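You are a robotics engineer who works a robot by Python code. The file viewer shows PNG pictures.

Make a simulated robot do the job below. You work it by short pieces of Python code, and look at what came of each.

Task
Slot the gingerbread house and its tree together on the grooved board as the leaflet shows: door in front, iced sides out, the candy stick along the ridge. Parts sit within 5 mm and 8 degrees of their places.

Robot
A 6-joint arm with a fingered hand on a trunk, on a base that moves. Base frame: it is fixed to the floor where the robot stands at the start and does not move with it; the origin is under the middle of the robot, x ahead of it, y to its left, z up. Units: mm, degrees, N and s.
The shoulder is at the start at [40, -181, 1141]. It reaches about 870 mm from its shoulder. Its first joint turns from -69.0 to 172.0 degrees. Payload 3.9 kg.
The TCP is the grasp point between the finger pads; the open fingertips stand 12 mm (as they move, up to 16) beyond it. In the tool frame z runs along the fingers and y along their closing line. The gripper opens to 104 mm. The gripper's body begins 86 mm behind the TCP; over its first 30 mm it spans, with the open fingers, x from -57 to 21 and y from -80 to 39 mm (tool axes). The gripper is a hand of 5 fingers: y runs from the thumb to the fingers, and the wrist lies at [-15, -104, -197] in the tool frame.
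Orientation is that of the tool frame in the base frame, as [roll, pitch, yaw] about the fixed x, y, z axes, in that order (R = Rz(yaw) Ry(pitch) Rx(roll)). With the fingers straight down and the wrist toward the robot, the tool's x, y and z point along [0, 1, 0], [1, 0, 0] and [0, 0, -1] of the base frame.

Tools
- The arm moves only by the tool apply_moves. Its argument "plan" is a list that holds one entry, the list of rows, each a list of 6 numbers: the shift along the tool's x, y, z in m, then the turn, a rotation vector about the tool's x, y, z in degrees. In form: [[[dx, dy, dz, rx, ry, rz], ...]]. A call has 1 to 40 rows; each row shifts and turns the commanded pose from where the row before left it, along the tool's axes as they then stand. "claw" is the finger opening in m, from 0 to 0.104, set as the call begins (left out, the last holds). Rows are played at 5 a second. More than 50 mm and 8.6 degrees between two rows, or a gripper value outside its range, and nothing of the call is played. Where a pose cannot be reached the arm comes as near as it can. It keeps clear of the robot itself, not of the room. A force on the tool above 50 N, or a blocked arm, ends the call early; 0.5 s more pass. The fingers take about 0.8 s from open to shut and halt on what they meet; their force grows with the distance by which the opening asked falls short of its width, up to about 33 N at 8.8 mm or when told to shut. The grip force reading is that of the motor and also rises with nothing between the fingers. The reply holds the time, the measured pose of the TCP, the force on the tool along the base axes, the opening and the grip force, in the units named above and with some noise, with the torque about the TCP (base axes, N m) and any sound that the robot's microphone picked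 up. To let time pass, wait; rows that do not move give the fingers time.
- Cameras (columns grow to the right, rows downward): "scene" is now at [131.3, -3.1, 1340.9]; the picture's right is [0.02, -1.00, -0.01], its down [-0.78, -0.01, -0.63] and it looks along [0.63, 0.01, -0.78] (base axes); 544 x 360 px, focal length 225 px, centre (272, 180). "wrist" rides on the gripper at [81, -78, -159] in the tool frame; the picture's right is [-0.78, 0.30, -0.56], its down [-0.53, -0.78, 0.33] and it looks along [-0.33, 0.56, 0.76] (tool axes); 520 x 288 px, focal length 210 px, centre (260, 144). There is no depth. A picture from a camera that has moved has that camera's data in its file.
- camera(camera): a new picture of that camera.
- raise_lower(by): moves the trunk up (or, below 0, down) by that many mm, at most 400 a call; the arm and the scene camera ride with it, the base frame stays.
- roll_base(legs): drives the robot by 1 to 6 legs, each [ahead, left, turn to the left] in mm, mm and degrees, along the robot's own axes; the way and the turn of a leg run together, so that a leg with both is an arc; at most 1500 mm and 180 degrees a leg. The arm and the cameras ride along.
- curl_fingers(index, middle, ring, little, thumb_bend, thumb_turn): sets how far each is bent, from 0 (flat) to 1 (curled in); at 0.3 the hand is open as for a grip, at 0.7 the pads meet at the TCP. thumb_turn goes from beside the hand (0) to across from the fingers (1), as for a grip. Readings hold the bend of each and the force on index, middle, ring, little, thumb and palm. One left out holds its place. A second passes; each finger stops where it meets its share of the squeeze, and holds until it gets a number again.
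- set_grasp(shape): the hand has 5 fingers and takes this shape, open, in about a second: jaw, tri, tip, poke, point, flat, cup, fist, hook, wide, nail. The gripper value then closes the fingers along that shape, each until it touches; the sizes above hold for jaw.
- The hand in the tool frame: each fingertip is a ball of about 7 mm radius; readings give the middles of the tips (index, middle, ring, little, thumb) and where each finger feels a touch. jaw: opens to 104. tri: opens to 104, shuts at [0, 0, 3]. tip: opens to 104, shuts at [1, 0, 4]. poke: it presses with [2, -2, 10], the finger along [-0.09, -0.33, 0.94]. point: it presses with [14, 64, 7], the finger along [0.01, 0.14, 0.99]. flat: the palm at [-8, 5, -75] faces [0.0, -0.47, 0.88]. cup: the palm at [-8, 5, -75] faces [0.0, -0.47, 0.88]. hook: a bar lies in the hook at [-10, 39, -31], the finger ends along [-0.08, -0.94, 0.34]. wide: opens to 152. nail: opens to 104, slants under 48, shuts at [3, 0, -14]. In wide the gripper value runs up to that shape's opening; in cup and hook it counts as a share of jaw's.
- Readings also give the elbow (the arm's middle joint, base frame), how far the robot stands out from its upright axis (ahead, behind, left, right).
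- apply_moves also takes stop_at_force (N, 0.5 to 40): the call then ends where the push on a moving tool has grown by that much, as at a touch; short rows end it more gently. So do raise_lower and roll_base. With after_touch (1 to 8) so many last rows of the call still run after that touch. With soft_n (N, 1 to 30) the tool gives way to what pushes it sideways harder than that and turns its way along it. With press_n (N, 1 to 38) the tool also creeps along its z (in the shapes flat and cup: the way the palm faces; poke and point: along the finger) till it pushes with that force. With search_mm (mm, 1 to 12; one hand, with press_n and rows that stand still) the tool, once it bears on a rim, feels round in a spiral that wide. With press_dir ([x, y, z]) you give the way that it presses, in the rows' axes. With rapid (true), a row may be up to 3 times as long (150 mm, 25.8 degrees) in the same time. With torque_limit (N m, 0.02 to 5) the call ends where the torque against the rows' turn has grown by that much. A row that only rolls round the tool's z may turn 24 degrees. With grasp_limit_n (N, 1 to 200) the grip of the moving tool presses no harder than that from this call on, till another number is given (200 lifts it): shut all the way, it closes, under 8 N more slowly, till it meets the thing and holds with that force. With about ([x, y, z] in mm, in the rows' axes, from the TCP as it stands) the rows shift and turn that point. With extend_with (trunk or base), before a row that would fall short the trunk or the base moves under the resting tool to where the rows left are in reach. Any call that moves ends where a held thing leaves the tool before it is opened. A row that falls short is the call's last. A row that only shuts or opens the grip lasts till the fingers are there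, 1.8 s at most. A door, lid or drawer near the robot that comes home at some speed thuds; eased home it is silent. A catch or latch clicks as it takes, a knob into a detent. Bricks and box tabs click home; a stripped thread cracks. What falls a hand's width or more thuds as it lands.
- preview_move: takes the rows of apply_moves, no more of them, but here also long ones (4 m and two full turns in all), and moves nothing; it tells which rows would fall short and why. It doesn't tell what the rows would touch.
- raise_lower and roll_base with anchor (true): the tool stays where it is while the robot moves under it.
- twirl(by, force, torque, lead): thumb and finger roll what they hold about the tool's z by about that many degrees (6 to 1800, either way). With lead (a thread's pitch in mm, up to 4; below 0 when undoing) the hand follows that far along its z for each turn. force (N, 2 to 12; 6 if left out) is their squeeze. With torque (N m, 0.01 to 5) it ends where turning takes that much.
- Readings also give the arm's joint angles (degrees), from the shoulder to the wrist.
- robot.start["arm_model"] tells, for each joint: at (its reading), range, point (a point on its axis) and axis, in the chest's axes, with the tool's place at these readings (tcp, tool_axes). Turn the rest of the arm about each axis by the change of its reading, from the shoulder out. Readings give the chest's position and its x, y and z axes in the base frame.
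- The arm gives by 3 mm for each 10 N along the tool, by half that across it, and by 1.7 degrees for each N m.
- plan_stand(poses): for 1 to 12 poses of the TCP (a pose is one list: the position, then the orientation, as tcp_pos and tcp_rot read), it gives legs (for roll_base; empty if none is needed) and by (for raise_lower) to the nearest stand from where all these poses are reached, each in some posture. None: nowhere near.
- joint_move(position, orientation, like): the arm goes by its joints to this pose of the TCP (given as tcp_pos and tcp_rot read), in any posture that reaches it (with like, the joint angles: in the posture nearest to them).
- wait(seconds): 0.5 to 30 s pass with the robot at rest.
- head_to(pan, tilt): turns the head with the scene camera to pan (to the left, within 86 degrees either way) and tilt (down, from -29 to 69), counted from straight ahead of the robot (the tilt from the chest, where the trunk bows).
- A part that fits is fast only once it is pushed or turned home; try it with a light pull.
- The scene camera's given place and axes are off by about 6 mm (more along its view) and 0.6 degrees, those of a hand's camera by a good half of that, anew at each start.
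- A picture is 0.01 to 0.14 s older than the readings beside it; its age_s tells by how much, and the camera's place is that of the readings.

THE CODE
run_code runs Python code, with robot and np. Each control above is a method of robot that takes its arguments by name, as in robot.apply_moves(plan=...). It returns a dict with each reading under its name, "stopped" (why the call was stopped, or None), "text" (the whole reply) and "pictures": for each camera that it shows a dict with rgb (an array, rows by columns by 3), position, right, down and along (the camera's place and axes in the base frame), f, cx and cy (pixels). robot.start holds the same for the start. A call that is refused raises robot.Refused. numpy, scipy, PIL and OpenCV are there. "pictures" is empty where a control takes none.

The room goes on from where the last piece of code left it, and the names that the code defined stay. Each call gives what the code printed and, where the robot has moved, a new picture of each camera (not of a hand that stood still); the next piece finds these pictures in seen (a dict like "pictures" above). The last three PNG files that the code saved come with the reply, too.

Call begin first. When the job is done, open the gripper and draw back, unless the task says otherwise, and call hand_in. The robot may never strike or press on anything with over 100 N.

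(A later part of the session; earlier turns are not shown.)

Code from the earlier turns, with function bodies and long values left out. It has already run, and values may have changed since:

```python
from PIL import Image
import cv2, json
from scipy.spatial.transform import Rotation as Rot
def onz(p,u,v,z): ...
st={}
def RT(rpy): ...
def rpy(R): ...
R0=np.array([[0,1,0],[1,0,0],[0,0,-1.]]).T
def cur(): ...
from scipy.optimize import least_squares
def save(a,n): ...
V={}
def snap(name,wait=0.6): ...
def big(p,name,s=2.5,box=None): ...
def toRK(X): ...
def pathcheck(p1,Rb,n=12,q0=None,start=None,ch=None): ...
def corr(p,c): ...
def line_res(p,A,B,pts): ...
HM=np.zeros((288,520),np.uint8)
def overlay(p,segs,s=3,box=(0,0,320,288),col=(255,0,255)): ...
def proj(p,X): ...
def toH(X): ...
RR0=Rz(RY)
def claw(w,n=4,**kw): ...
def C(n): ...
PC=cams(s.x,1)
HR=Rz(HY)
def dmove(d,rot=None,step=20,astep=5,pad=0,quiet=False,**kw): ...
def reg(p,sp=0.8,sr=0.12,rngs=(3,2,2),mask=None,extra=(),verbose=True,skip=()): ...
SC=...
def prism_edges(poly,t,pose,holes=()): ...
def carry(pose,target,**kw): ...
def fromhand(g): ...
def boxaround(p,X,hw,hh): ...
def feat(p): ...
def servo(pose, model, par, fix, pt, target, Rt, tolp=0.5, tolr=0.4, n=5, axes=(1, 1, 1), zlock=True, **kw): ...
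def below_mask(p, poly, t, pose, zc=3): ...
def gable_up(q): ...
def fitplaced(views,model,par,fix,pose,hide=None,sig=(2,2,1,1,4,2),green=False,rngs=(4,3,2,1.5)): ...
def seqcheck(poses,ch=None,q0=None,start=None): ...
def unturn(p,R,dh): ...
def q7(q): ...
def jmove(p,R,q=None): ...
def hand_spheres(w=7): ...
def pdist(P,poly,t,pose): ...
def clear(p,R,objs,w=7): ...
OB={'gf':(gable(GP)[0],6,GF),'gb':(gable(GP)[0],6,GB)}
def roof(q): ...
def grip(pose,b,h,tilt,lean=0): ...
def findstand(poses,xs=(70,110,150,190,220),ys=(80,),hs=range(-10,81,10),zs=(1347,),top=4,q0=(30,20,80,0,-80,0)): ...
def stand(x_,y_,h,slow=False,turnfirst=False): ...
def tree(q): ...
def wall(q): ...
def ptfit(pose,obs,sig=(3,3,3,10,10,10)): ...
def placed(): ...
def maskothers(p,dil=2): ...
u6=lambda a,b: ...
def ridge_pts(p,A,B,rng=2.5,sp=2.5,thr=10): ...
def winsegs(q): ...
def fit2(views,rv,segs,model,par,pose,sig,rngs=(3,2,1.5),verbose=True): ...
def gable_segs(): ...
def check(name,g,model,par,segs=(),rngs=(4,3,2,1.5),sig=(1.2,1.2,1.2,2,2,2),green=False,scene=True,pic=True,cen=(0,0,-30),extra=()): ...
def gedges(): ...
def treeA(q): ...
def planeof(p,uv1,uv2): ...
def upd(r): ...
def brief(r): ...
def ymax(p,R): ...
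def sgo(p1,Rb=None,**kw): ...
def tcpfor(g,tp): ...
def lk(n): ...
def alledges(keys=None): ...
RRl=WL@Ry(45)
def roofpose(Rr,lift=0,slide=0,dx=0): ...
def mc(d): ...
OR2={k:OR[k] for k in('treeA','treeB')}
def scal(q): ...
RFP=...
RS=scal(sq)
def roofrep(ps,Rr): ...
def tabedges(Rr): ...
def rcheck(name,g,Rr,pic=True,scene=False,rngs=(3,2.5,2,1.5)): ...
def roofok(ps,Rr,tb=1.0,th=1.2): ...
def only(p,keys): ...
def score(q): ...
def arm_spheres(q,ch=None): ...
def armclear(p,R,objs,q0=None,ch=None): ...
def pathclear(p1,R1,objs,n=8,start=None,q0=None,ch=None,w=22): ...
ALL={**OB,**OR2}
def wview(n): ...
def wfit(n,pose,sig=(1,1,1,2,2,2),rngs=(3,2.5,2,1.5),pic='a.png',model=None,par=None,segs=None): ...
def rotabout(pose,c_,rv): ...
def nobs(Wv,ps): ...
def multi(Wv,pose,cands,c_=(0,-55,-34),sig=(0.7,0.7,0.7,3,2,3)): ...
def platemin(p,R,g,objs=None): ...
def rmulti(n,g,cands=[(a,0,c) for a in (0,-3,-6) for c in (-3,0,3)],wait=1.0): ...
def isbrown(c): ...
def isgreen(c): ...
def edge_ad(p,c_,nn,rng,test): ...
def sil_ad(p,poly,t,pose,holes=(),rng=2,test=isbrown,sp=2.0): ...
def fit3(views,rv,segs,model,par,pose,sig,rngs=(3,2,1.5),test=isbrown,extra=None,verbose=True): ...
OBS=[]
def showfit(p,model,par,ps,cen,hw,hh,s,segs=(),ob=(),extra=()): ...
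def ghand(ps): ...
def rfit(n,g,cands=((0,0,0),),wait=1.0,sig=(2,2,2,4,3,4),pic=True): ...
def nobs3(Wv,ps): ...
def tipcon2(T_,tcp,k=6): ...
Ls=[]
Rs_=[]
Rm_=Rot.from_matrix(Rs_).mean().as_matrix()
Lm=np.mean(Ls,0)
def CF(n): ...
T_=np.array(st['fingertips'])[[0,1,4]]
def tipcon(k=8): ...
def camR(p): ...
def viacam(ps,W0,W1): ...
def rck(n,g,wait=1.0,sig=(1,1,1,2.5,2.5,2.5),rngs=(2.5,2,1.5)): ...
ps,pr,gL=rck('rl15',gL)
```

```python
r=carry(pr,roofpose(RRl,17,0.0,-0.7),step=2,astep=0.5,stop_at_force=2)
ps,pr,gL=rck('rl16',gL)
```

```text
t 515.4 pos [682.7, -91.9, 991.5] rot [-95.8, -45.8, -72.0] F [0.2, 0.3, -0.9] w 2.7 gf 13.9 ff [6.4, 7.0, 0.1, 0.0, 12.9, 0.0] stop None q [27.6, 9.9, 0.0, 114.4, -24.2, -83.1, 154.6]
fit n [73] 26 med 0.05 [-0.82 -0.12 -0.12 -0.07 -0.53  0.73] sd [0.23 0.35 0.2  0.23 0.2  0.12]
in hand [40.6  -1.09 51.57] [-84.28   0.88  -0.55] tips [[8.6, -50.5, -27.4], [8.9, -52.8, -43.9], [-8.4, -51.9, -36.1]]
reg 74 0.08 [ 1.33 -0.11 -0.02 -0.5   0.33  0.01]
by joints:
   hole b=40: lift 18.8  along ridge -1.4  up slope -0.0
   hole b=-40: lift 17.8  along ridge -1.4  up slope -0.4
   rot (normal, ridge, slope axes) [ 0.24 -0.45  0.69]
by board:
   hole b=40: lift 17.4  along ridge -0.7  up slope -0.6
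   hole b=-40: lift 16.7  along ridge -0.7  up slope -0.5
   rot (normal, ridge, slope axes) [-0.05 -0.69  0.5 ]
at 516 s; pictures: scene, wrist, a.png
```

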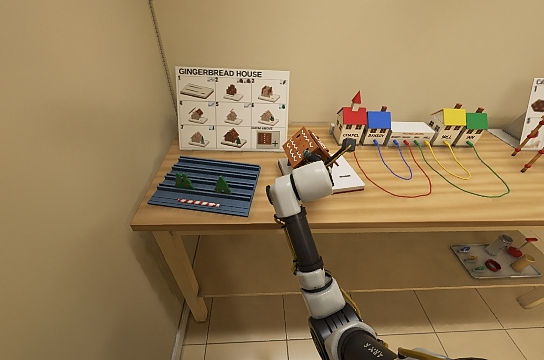

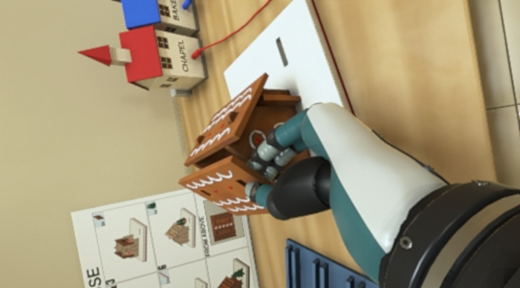

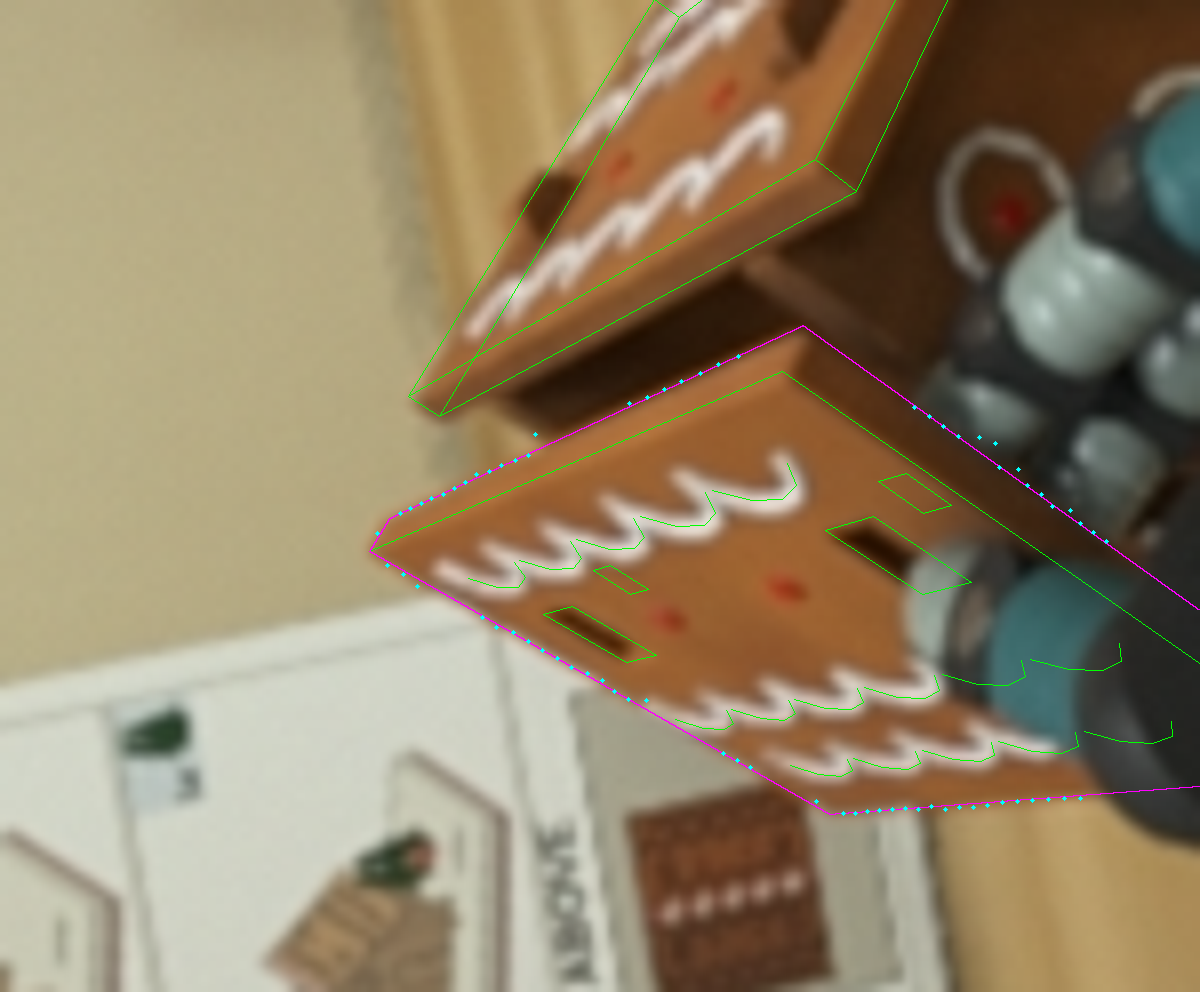

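```python
print(st['text'][-900:])
r=dmove(RRl[:,0]*8+RRl[:,2]*0.3,step=1,astep=0.5,stop_at_force=2)
print(r['text'][-700:])
ps,pr,gL=rck('rl17',gL);print(st['mean force'],st['finger forces'])
```

```text
clock: 516.4
tcp_pos: [682.6, -92.1, 992.0]
tcp_rot: [-95.8, -45.8, -72.0]
contact_force: [-0.2, 0.4, -0.7]
mean force: [0.27, -0.28, -0.42]
moment: [0.02, 0.03, 0.02]
gripper_width: 2.7
grip_force: 13.6
shape: tri
bend: [0.7, 0.69, 1.0, 1.0, 0.69, 1.0]
finger forces: [6.4, 7.0, 0.1, 0.0, 13.0, 0.1]
fingertips: [[8.2, 7.9, 4.2], [-8.4, 8.1, 3.6], [-24.8, -3.9, -65.2], [-36.6, -5.1, -69.9], [-0.4, -9.1, 3.4]]
touch: [[7.7, 3.4, 4.2], [-8.8, 3.0, 3.7], -, -, [-0.6, -5.0, 2.4]]
joint angles: [27.7, 10.0, 0.0, 114.4, -24.2, -83.1, 154.5]
elbow: [260.3, -100.7, 851.2]
trunk travel left (down, up): [-251.0, 206.0]
robot x, y, heading: [1.4, 54.1, 21.7]
stands out: [594.0, 320.0, 295.0, 421.0]
chest position: [5.0, 50.7, 1146.1]
chest axes: [[0.9225, 0.3689, -0.1138], [-0.371, 0.9286, 0.0025], [0.1067, 0.0399, 0.9935]]
head pan, tilt: [-25.0, 34.9]
t 518.4 pos [684.4, -96.8, 987.3] rot [-95.6, -45.8, -72.2] F [-0.7, -1.2, 0.6] w 2.7 gf 13.7 ff [6.2, 6.9, 0.1, 0.0, 13.0, 0.1] stop None q [26.6, 11.1, 0.0, 114.3, -23.3, -82.3, 155.6]
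tri
bend: [0.7, 0.69, 1.0, 1.0, 0.69, 1.0]
finger forces: [6.2, 6.9, 0.1, 0.0, 13.0, 0.1]
fingertips: [[8.2, 7.9, 4.2], [-8.4, 8.1, 3.6], [-24.8, -3.9, -65.2], [-36.6, -5.1, -69.9], [-0.4, -9.1, 3.4]]
touch: [[7.7, 3.5, 4.2], [-8.8, 3.4, 3.9], -, -, [-0.8, -4.1, 3.4]]
joint angles: [26.6, 11.1, 0.0, 114.3, -23.3, -82.3, 155.6]
elbow: [259.7, -110.3, 846.5]
joints allow a turn about the tool's z of: [20.0, -190.0]
trunk travel left (down, up): [-251.0, 206.0]
robot x, y, heading: [1.4, 54.1, 21.7]
stands out: [593.0, 320.0, 295.0, 425.0]
chest position: [5.4, 51.3, 1145.9]
chest axes: [[0.9225, 0.3689, -0.1137], [-0.371, 0.9286, 0.0026], [0.1066, 0.0398, 0.9935]]
head pan, tilt: [-25.0, 34.9]
fit n [73] 28 med 0.06 [-0.29 -0.33  0.59  0.59 -0.13  0.29] sd [0.23 0.36 0.2  0.24 0.19 0.12]
in hand [41.16 -1.37 51.18] [-83.68   1.15  -0.39] tips [[8.5, -50.5, -27.5], [8.8, -52.9, -43.9], [-8.4, -51.9, -36.1]]
reg 73 0.12 [ 0.29 -0.17  0.04 -0.22  0.22  0.07]
by joints:
   hole b=40: lift 12.3  along ridge -0.4  up slope 1.1
   hole b=-40: lift 10.9  along ridge -0.4  up slope -0.1
   rot (normal, ridge, slope axes) [ 0.82 -0.48  0.97]
by board:
   hole b=40: lift 10.9  along ridge -0.9  up slope 0.6
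   hole b=-40: lift 9.7  along ridge -0.9  up slope -0.3
   rot (normal, ridge, slope axes) [ 0.63 -0.68  0.8 ]
[-0.18, -0.35, 0.47] [6.2, 6.9, 0.0, 0.0, 13.0, 0.1]
at 519 s; pictures: scene, wrist, a.png
```

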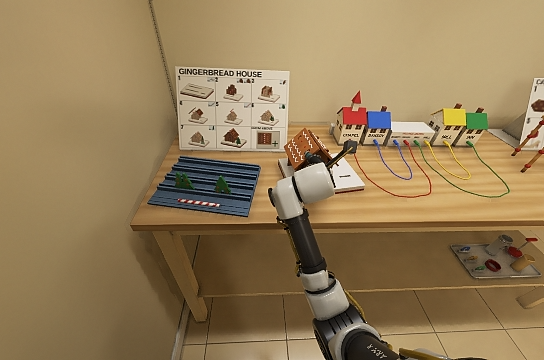

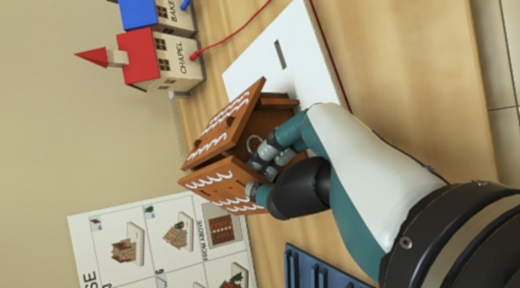

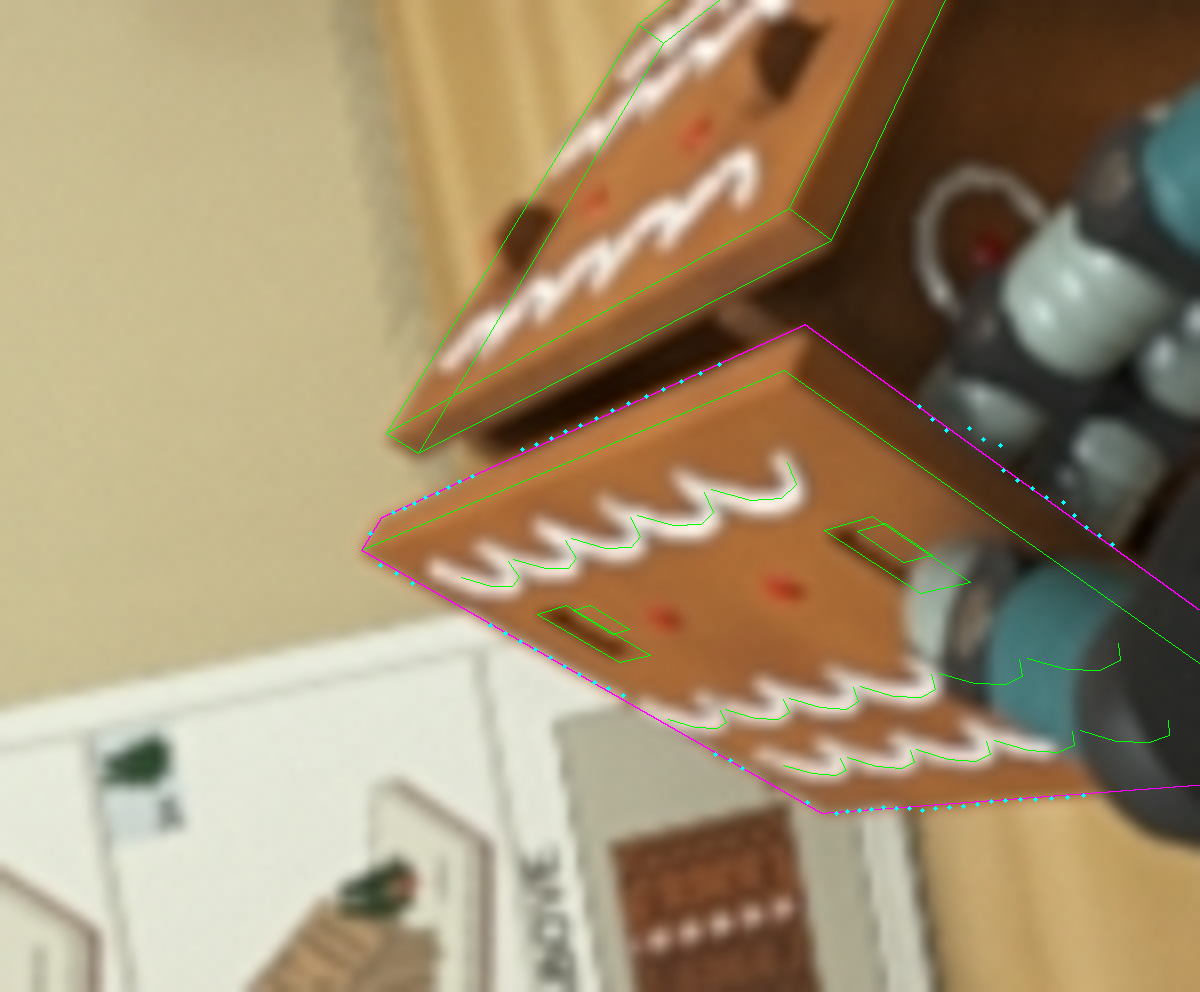

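```python
r=dmove(RRl[:,0]*8.5,step=1,astep=0.5,stop_at_force=2)
ps,pr,gL=rck('rl18',gL);print(st['mean force'],st['finger forces'],st['touch'])
```

```text
t 521.7 pos [684.4, -102.8, 981.9] rot [-95.8, -45.7, -72.0] F [-1.4, 0.4, -1.1] w 2.1 gf 14.0 ff [6.3, 6.6, 0.0, 0.0, 12.6, 0.0] stop None q [25.4, 12.7, 0.0, 114.3, -22.2, -81.6, 156.9]
fit n [62] 24 med 0.03 [-0.04  0.65 -1.05 -1.16  0.28 -0.46] sd [0.22 0.37 0.29 0.33 0.19 0.12]
in hand [40.18 -1.44 51.94] [-84.85   0.72  -0.71] tips [[8.6, -50.4, -27.7], [7.8, -52.1, -44.6], [-8.0, -51.8, -36.2]]
reg 73 0.1 [ 0.48 -0.27  0.02 -0.3   0.37  0.02]
by joints:
   hole b=40: lift 4.4  along ridge -1.5  up slope -0.5
   hole b=-40: lift 3.7  along ridge -1.5  up slope -0.0
   rot (normal, ridge, slope axes) [-0.34 -0.21  0.5 ]
by board:
   hole b=40: lift 2.5  along ridge -1.6  up slope -1.5
   hole b=-40: lift 2.1  along ridge -1.6  up slope -0.6
   rot (normal, ridge, slope axes) [-0.6  -0.49  0.32]
[0.01, 0.05, -0.45] [6.9, 6.1, 0.0, 0.0, 12.9, 0.0] [[8.3, 3.1, 4.4], [-9.0, 2.6, 3.9], None, None, [-1.0, -4.5, 2.9]]
at 523 s; pictures: scene, wrist, a.png
```

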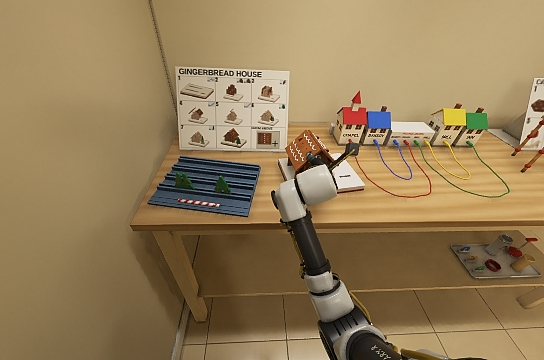

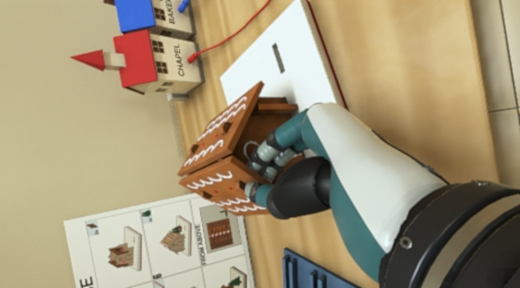

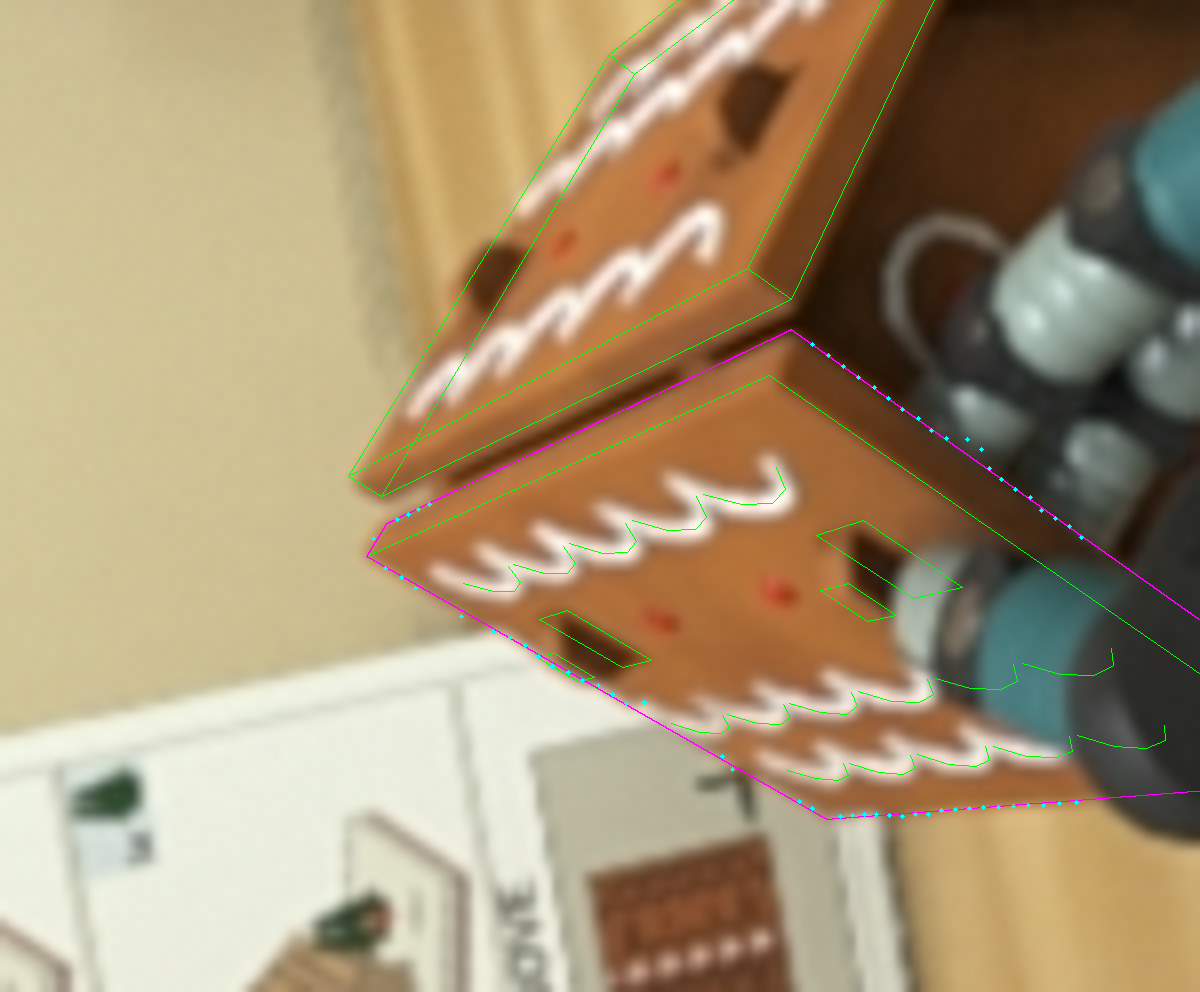

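```python
r=dmove(RRl[:,0]*2.5,step=0.5,astep=0.5,stop_at_force=1.5)
ps,pr,gL=rck('rl19',gL);print(st['mean force'],st['finger forces'],st['touch'])
print(clear(*cur(),ALL,14))
```

```text
t 524.2 pos [684.5, -104.7, 979.7] rot [-95.7, -45.8, -72.0] F [-0.8, 0.7, 1.2] w 1.1 gf 13.5 ff [6.6, 5.7, 0.0, 0.0, 13.9, 0.0] stop stopped in row 5: the force on the tool  q [25.4, 13.1, 0.0, 114.2, -21.8, -81.5, 157.1]
fit n [63] 27 med 0.07 [-0.74 -0.23 -0.36 -0.39  0.53  0.36] sd [0.21 0.36 0.27 0.31 0.18 0.11]
in hand [39.81 -2.18 51.73] [-85.25   1.13  -1.2 ] tips [[9.3, -50.1, -27.6], [8.7, -51.6, -44.5], [-9.2, -51.6, -37.0]]
reg 73 0.11 [ 1.06 -0.12  0.08 -0.27  0.24  0.08]
by joints:
   hole b=40: lift 2.8  along ridge -2.2  up slope -1.1
   hole b=-40: lift 1.5  along ridge -2.2  up slope -0.1
   rot (normal, ridge, slope axes) [-0.73  0.22  0.97]
by board:
   hole b=40: lift 2.6  along ridge -1.5  up slope -1.3
   hole b=-40: lift 1.5  along ridge -1.5  up slope 0.0
   rot (normal, ridge, slope axes) [-0.95  0.1   0.78]
[-0.45, 1.33, 0.56] [6.6, 5.6, 0.1, 0.0, 14.0, 0.0] [[8.0, 1.9, 4.1], [-9.2, 2.5, 4.1], None, None, [-1.3, -4.6, 2.6]]
{'gf': (2.8, 'index'), 'gb': (82.8, 'index'), 'wr': (35.1, 'index'), 'wl': (14.2, 'middle'), 'rr': (17.3, 'index'), 'treeA': (338.2, 'little'), 'treeB': (225.3, 'little'), 'rails': (169.5, 'little'), 'table': (64.5, 'little'), 'board': (47.3, 'little')}
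at 525 s; pictures: scene, wrist, a.png
```

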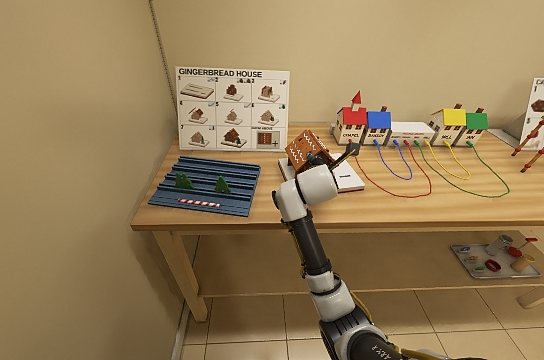

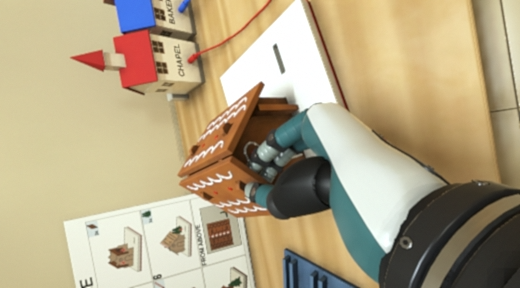

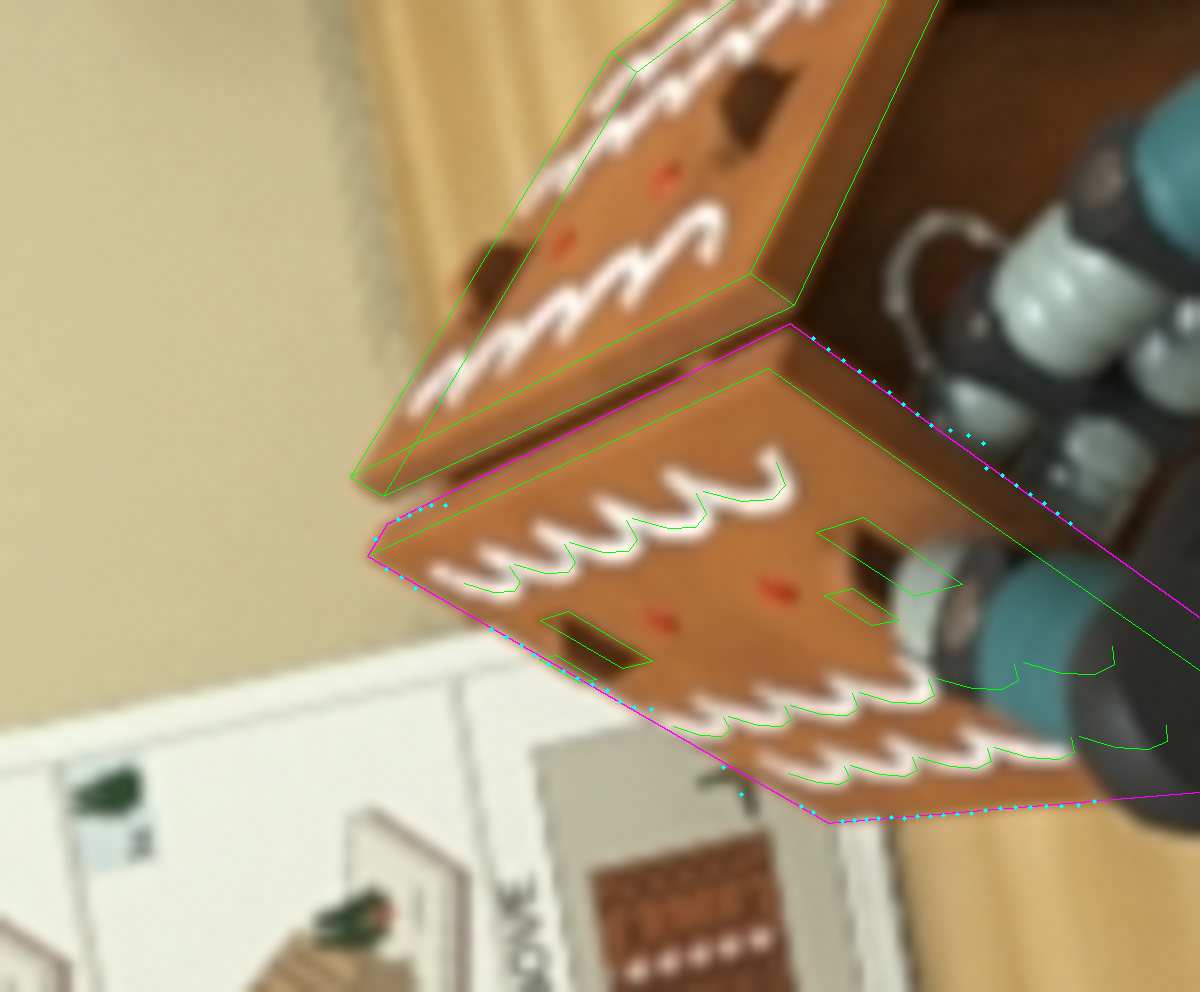

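```python
r=claw(9,4);brief(r)
r=claw(17,4);brief(r)
snap('rl20');big(V['rl20'],'a.png',7,(160,70,330,230));print(st['mean force'],st['finger forces'],st['touch'])
```

```text
t 526.9 pos [684.0, -104.5, 981.5] rot [-95.7, -45.8, -72.0] F [0.1, -0.8, 0.9] w 8.0 gf 0.2 ff [0.0, 0.1, 0.0, 0.1, 0.2, 0.0] stop None q [25.3, 12.9, 0.0, 114.3, -22.0, -81.5, 157.1]
t 528.1 pos [684.0, -104.6, 981.4] rot [-95.7, -45.8, -72.0] F [0.0, 0.7, 0.6] w 15.0 gf 0.0 ff [0.0, 0.1, 0.1, 0.1, 0.0, 0.0] stop None q [25.3, 12.9, 0.0, 114.3, -22.0, -81.5, 157.1]
[0.15, -0.08, 0.04] [0.1, 0.0, 0.0, 0.0, 0.0, 0.0] [[8.0, 1.9, 4.1], [-9.2, 2.5, 4.1], None, None, [-1.3, -4.6, 2.6]]
at 529 s; pictures: scene, wrist, a.png
```

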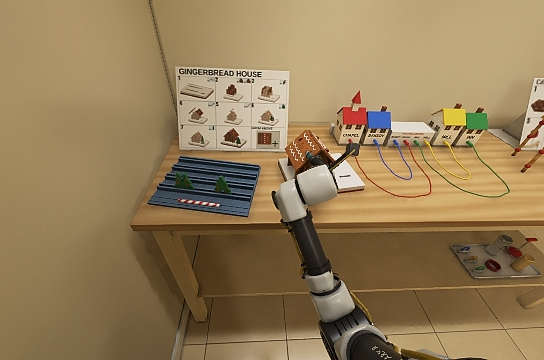

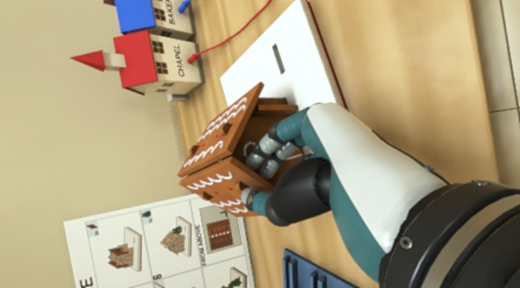

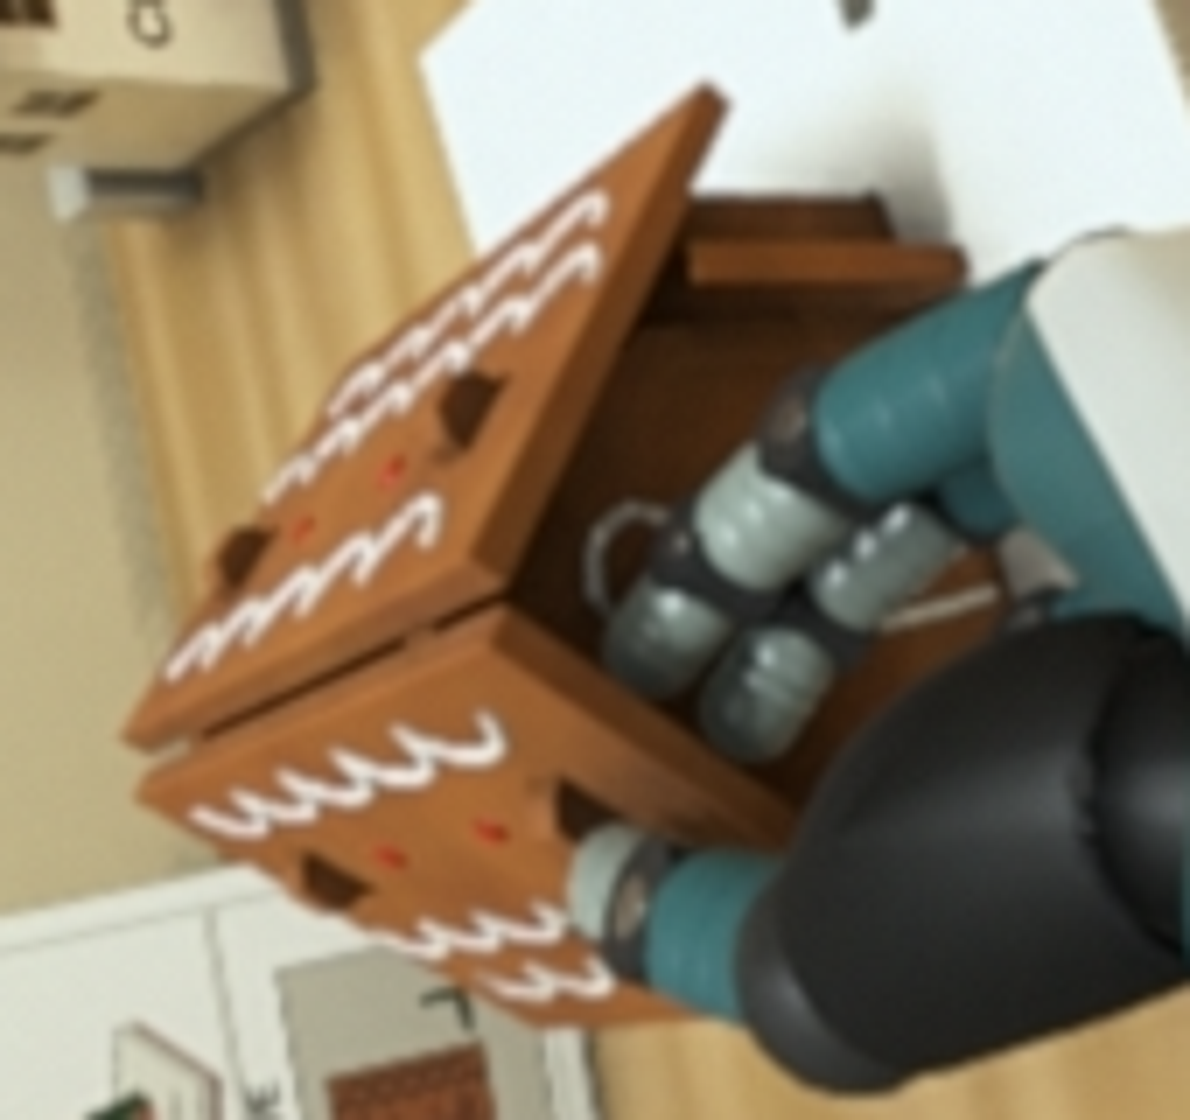

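```python
p0,Ra=cur();p1=p0-HR[:,0]*28;print(pathcheck(p1,Ra))
r=sgo(p1,Ra,step=4,astep=2,stop_at_force=2)
OB['rl']=(roof(RFP)[0],6,roofpose(RRl,1.5,1,-1));ALL={**OB,**OR2}
p2=p1+[0,25,60];print(pathcheck(p2,Ra));pathclear(p2,Ra,ALL,w=17)
r=sgo(p2,Ra,step=10,astep=2,stop_at_force=3)
snap('rl21');big(V['rl21'],'a.png',5,(160,20,400,250))
```

```text
(np.float64(13.9), array([ 20.92,  14.55, 120.1 , -21.05, -83.65, 158.08]))
t 531.0 pos [657.9, -109.7, 979.3] rot [-95.7, -45.8, -72.0] F [-0.3, 0.2, -0.3] w 15.1 gf 0.1 ff [0.1, 0.0, 0.0, 0.1, 0.0, 0.1] stop None q [21.5, 13.2, 0.0, 120.2, -22.2, -83.8, 157.1]
(np.float64(14.5), array([ 32.25,   7.72, 120.63, -25.49, -92.28, 148.59]))
arm (152, 'table', 'fore', np.float64(0.0)) hand (9.9, 'rl', 'index', np.float64(0.38)) q [ 32.   8. 121. -25. -92. 149.]
t 534.0 pos [656.0, -84.7, 1042.8] rot [-95.7, -45.8, -72.0] F [-0.3, 0.5, 0.6] w 15.1 gf 0.0 ff [0.1, 0.0, 0.0, 0.0, 0.0, 0.0] stop None q [32.9, 6.4, 0.0, 120.9, -26.7, -92.7, 147.4]
at 535 s; pictures: scene, wrist, a.png
```

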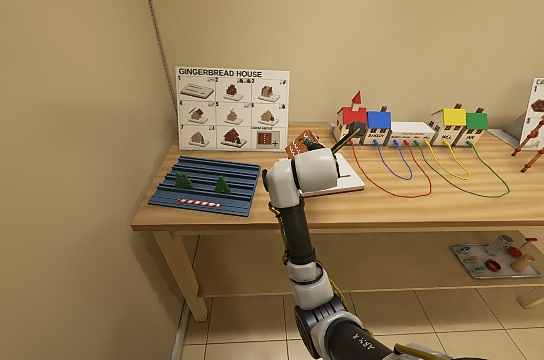

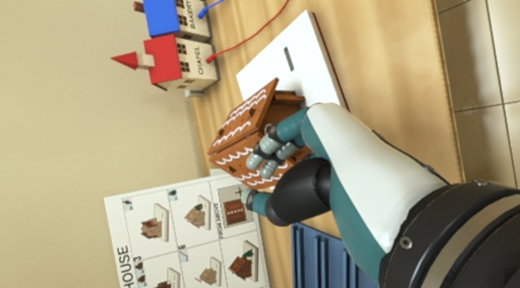

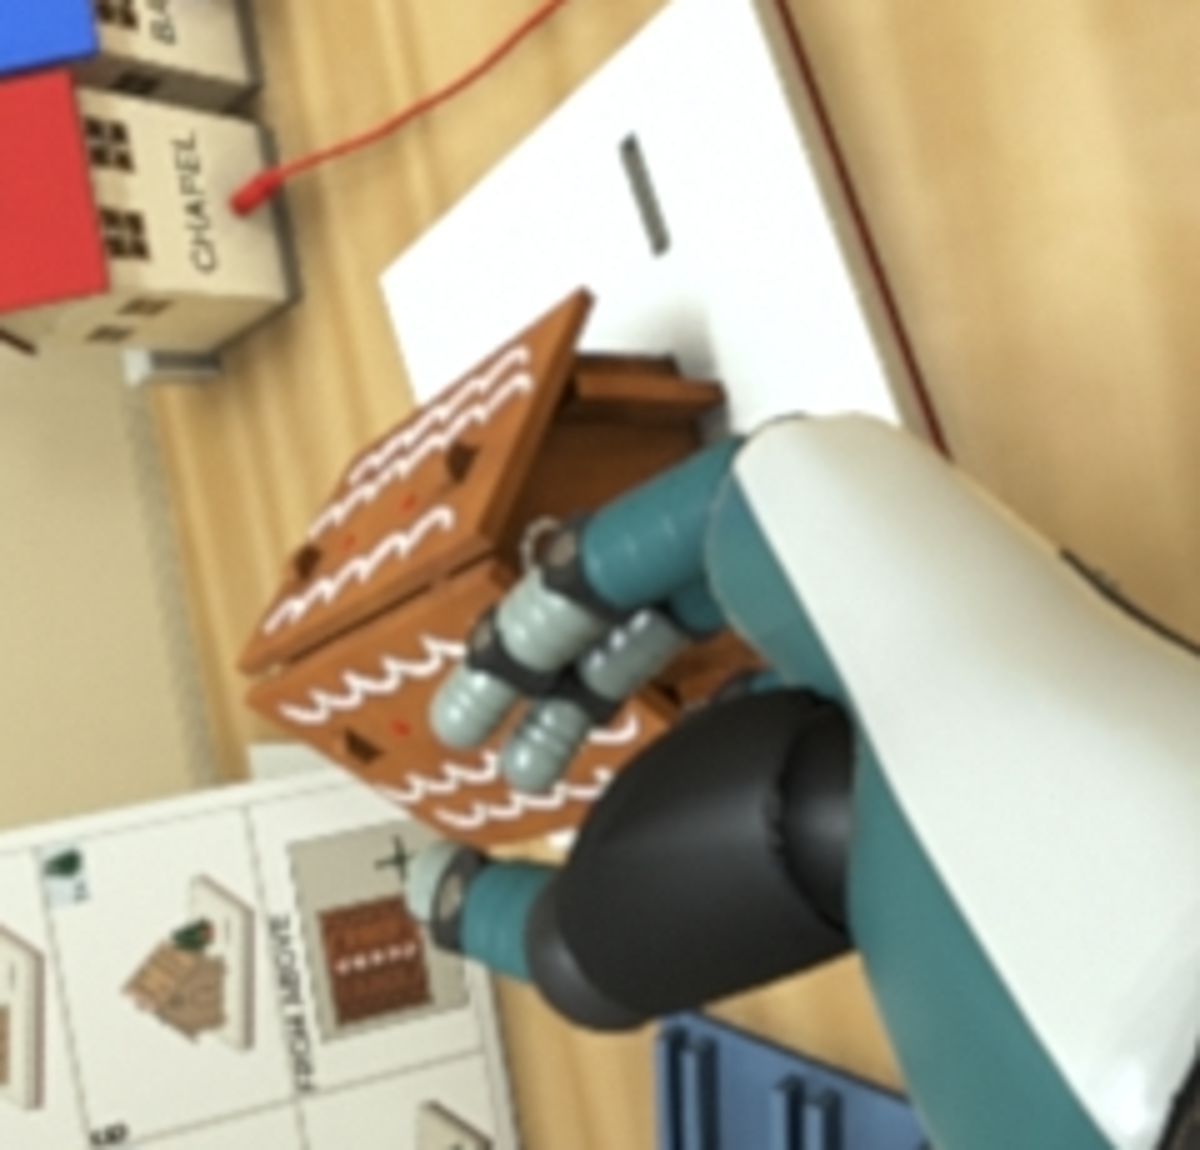

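```python
print(list(PC.keys()))
X=np.array([590,230,875.]);print(toRK(X))
ims=[]
for n in PC:
    p=PC[n];u=proj(p,X);d=(X-p['position'])@p['along']
    print(n,u,round(float(np.linalg.norm(X-p['position']))),toRK(p['position']))
    if d>0 and 10<u[0]<510 and 10<u[1]<278:
        b=boxaround(p,X,70,50);ims.append(np.array(Image.fromarray(p['rgb']).crop(b).resize((700,500),Image.BICUBIC)));print('  used',b)
while len(ims)%2:ims.append(np.zeros_like(ims[0]))
save(np.vstack([np.hstack(ims[i:i+2]) for i in range(0,len(ims),2)]),'a.png')
```

```text
['b0', 'b1', 'b2', 'b4', 'b5', 'r1', 'r2', 'r3', 'r4', 'w1', 'w2', 'w3', 'g1', 'g2', 's1', 'w1a']
[540.7  329.62 875.  ]
b0 [-851.06 -277.39] 532 [ 647.77 -110.84 1153.21]
b1 [   9.95 -139.01] 591 [ 732.35 -153.63 1155.08]
b2 [15330.84 -3820.39] 454 [ 621.99  -20.51 1152.27]
b4 [-5179.21 -1367.64] 474 [ 546.61  -94.17 1088.25]
b5 [-455.46 -253.33] 532 [ 743.6   -64.91 1168.42]
r1 [ 85.29 364.93] 347 [ 638.82  397.51 1200.59]
r2 [ 39.9  211.26] 336 [ 566.9   264.64 1204.1 ]
  used (0, 161, 140, 261)
r3 [-88.38 370.99] 270 [ 527.71  198.22 1110.97]
r4 [-58.36 366.4 ] 267 [ 526.73  209.06 1113.37]
w1 [ 209.89 2597.89] 389 [ 746.27  288.54 1202.18]
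w2 [  842.99 -1853.73] 423 [ 770.57  159.42 1187.04]
w3 [484.71 860.26] 381 [ 714.2   430.53 1199.32]
g1 [ 17.71 382.53] 353 [ 664.8   337.57 1205.44]
g2 [-15.81 431.22] 300 [ 666.71  336.04 1147.04]
s1 [203.04  55.88] 399 [ 825.27  222.83 1133.08]
  used (133, 5, 273, 105)
w1a [ 71.99 269.58] 231 [ 530.26  394.54 1096.69]
  used (1, 188, 141, 288)
at 535 s; pictures: a.png
```

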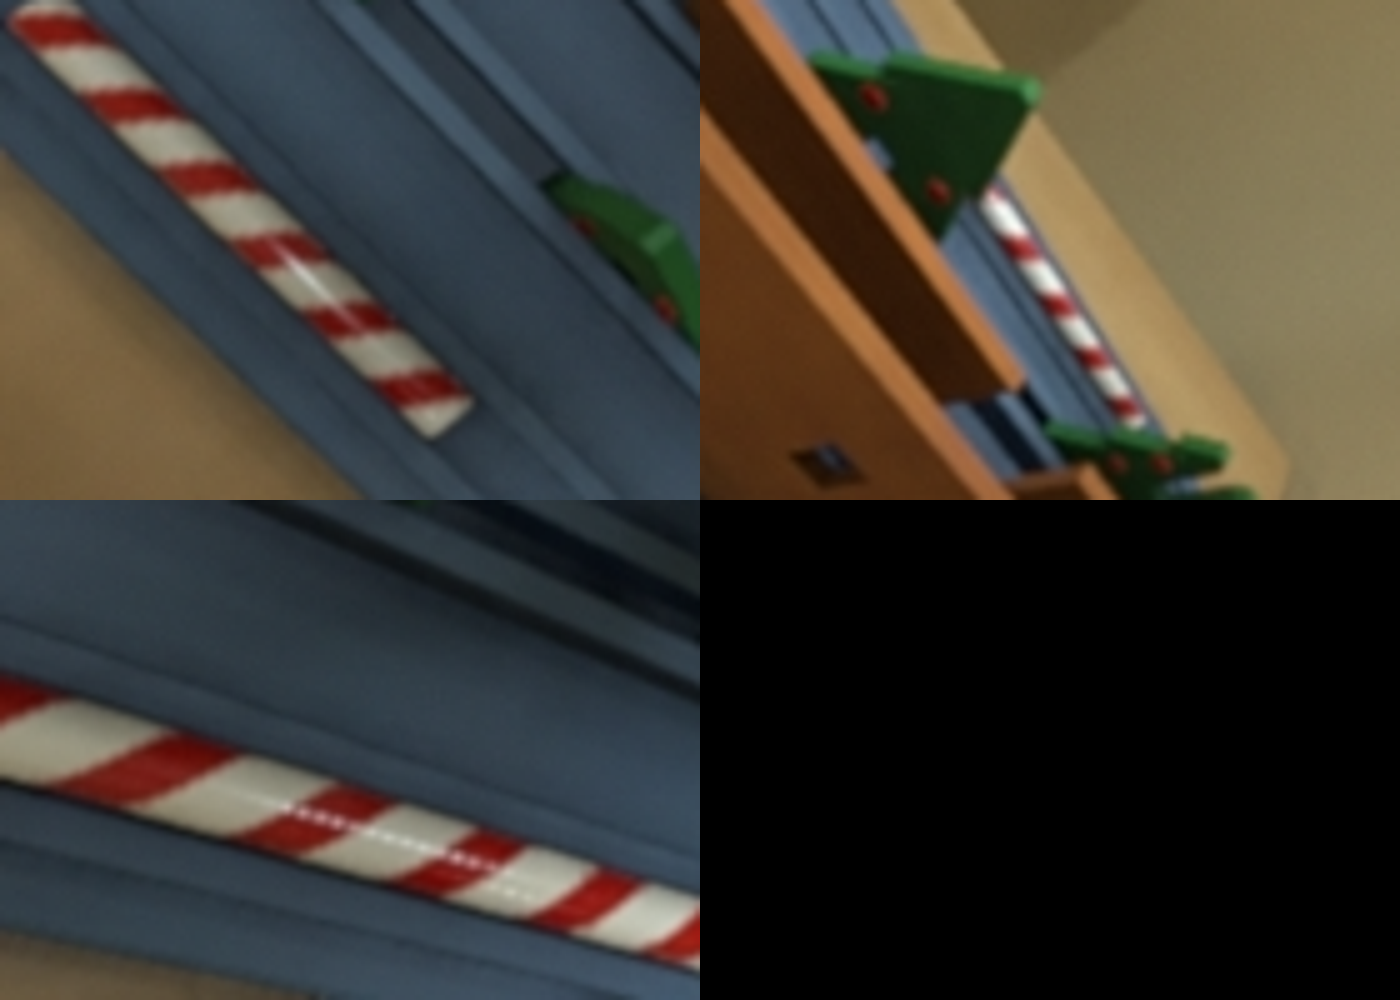

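```python
def isstick(c):
    return (min(c)>95 and c[2]>0.70*c[0] and c[0]>=0.95*c[2]) or (c[0]>80 and c[1]<0.38*c[0] and c[2]<0.42*c[0]) or (c[0]>110 and c[2]>0.9*c[1] and c[0]>1.1*c[1])
def cyl_lines(p,c_,d,r,L):
    v=np.array(p['position'])-c_;v=v-(v@d)*d;D=np.linalg.norm(v);v/=D;w=np.cross(d,v);out=[]
    for sg in (1,-1):
        o=c_+r*(v*r/D+sg*w*np.sqrt(1-(r/D)**2));out.append((o-d*L,o+d*L,sg*w))
    return out
def cyl_caps(p,c_,d,r,L,angs):
    v=np.array(p['position'])-c_;v=v-(v@d)*d;v/=np.linalg.norm(v);w=np.cross(d,v);out=[]
    for sg in (1,-1):
        e=c_+sg*d*L;s=-1 if (np.array(p['position'])-e)@d*sg>0 else 1
        out.append([e+r*(s*v*np.cos(a)+w*np.sin(a)) for a in angs])
    return out
ANG=np.radians([-40,-20,0,20,40])
def cyl_obs(p,c_,d,r,L,rng):
    ob=[];h,w=p['rgb'].shape[:2]
    for k,(A,B,out) in enumerate(cyl_lines(p,c_,d,r,L)):
        a,b=proj(p,A),proj(p,B);n=int(min(60,np.linalg.norm(b-a)/2));t_=(b-a)/np.linalg.norm(b-a);nn=np.array([-t_[1],t_[0]])
        if (proj(p,(A+B)/2+out)-proj(p,(A+B)/2))@nn<0:nn=-nn
        pts=[edge_ad(p,proj(p,A+(B-A)*t),nn,rng,isstick) for t in np.linspace(.03,.97,n)];pts=[u for u in pts if u is not None]
        if pts:ob.append(('s',k,np.array(pts)))
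    caps=cyl_caps(p,c_,d,r,L,ANG)
    for k,sg in enumerate((1,-1)):
        for j,X in enumerate(caps[k]):
            nn=proj(p,X+sg*d)-proj(p,X);nn/=np.linalg.norm(nn);u=edge_ad(p,proj(p,X),nn,rng+1,isstick)
            if u is not None:ob.append(('c',(k,j,nn),u))
    return ob
def cylpose(c0,R_,z): return c0+R_@z[:3],R_@Rot.from_rotvec([z[3],0,z[4]],degrees=True).as_matrix()
def cylfit(views,c0,R_,r,L,sig=(3,5,3,2,2,1,3),rngs=(4,3,2,1.5),extra=None):
    z=np.zeros(7);sg=np.array(sig,float)
    for rg in rngs:
        c_,Rz_=cylpose(c0,R_,z);ob=[cyl_obs(p,c_,Rz_[:,1],r+z[5],L+z[6],rg if p['rgb'].shape[1]==520 else min(rg,1.5)) for p in views]
        def f(z):
            c_,Rz_=cylpose(c0,R_,z);d=Rz_[:,1];res=[]
            for p,o in zip(views,ob):
                ln=cyl_lines(p,c_,d,r+z[5],L+z[6]);cp=cyl_caps(p,c_,d,r+z[5],L+z[6],ANG)
                for ty,k,pts in o:
                    res.append(line_res(p,ln[k][0],ln[k][1],pts) if ty=='s' else [(proj(p,cp[k[0]][k[1]])-pts)@k[2]])
            return np.concatenate(res+[z/sg*0.5]+([extra(c_,Rz_)] if extra else []))
        s=least_squares(f,z,loss='cauchy',f_scale=0.5);z=s.x
    print('n',[(sum(len(x[2]) for x in o if x[0]=='s'),[x[1][0] for x in o if x[0]=='c']) for o in ob],'med',round(np.median(np.abs(s.fun)),2),z,'sd',np.sqrt(np.diag(np.linalg.inv(s.jac.T@s.jac)))*0.5)
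    OBS[:]=ob
    return (*cylpose(c0,R_,z),r+z[5],L+z[6])
def cylshow(p,c_,R_,r,L,hw=80,hh=55,s=5,ob=(),extra=()):
    d=R_[:,1];segs=[(A,B) for A,B,_ in cyl_lines(p,c_,d,r,L)]+list(extra)
    for cp in cyl_caps(p,c_,d,r,L,np.radians(np.arange(-90,91,15))):segs+=list(zip(cp[:-1],cp[1:]))
    b=boxaround(p,c_,hw,hh);im=overlay(p,segs,s,b,(0,255,0))
    for ty,k,pts in ob:
        for u in np.atleast_2d(pts):cv2.circle(im,tuple(((u-b[:2])*s).astype(int).tolist()),2,(255,0,255),-1)
    return im
p=PC['r2'];A_=onz(p,0+45/5,161+8/5,874.6);B_=onz(p,452/5,161+420/5,874.6);print(toRK(A_),toRK(B_),np.linalg.norm(A_-B_))
vs=[PC['r2'],PC['w1a'],PC['s1']]
sc,sR,sr,sL=cylfit(vs,(A_+B_)/2,RR0,6,np.linalg.norm(A_-B_)/2)
print(toRK(sc),rpy(RR0.T@sR),sr,sL)
ims=[cylshow(p,sc,sR,sr,sL,ob=o) for p,o in zip(vs,OBS)]+[cylshow(corr(seen['scene'],SC),sc,sR,sr,sL,32,22,12.5)]
save(np.vstack([np.hstack(ims[i:i+2]) for i in range(0,4,2)]),'a.png')
```

```text
[550.94 390.7  874.6 ] [549.91 267.62 874.6 ] 123.08417865792215
n [(91, [1, 1, 1, 1]), (90, [1, 1, 1, 1, 1]), (50, [0, 0, 0, 0])] med 0.28 [-0.8   1.29  0.44  1.62  0.13 -1.24  1.62] sd [0.04 0.3  0.35 0.44 0.07 0.04 0.29]
[549.62 330.46 875.04] [ 1.62 -0.    0.13] 4.7587149714800505 63.16698860518583
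at 535 s; pictures: a.png
```

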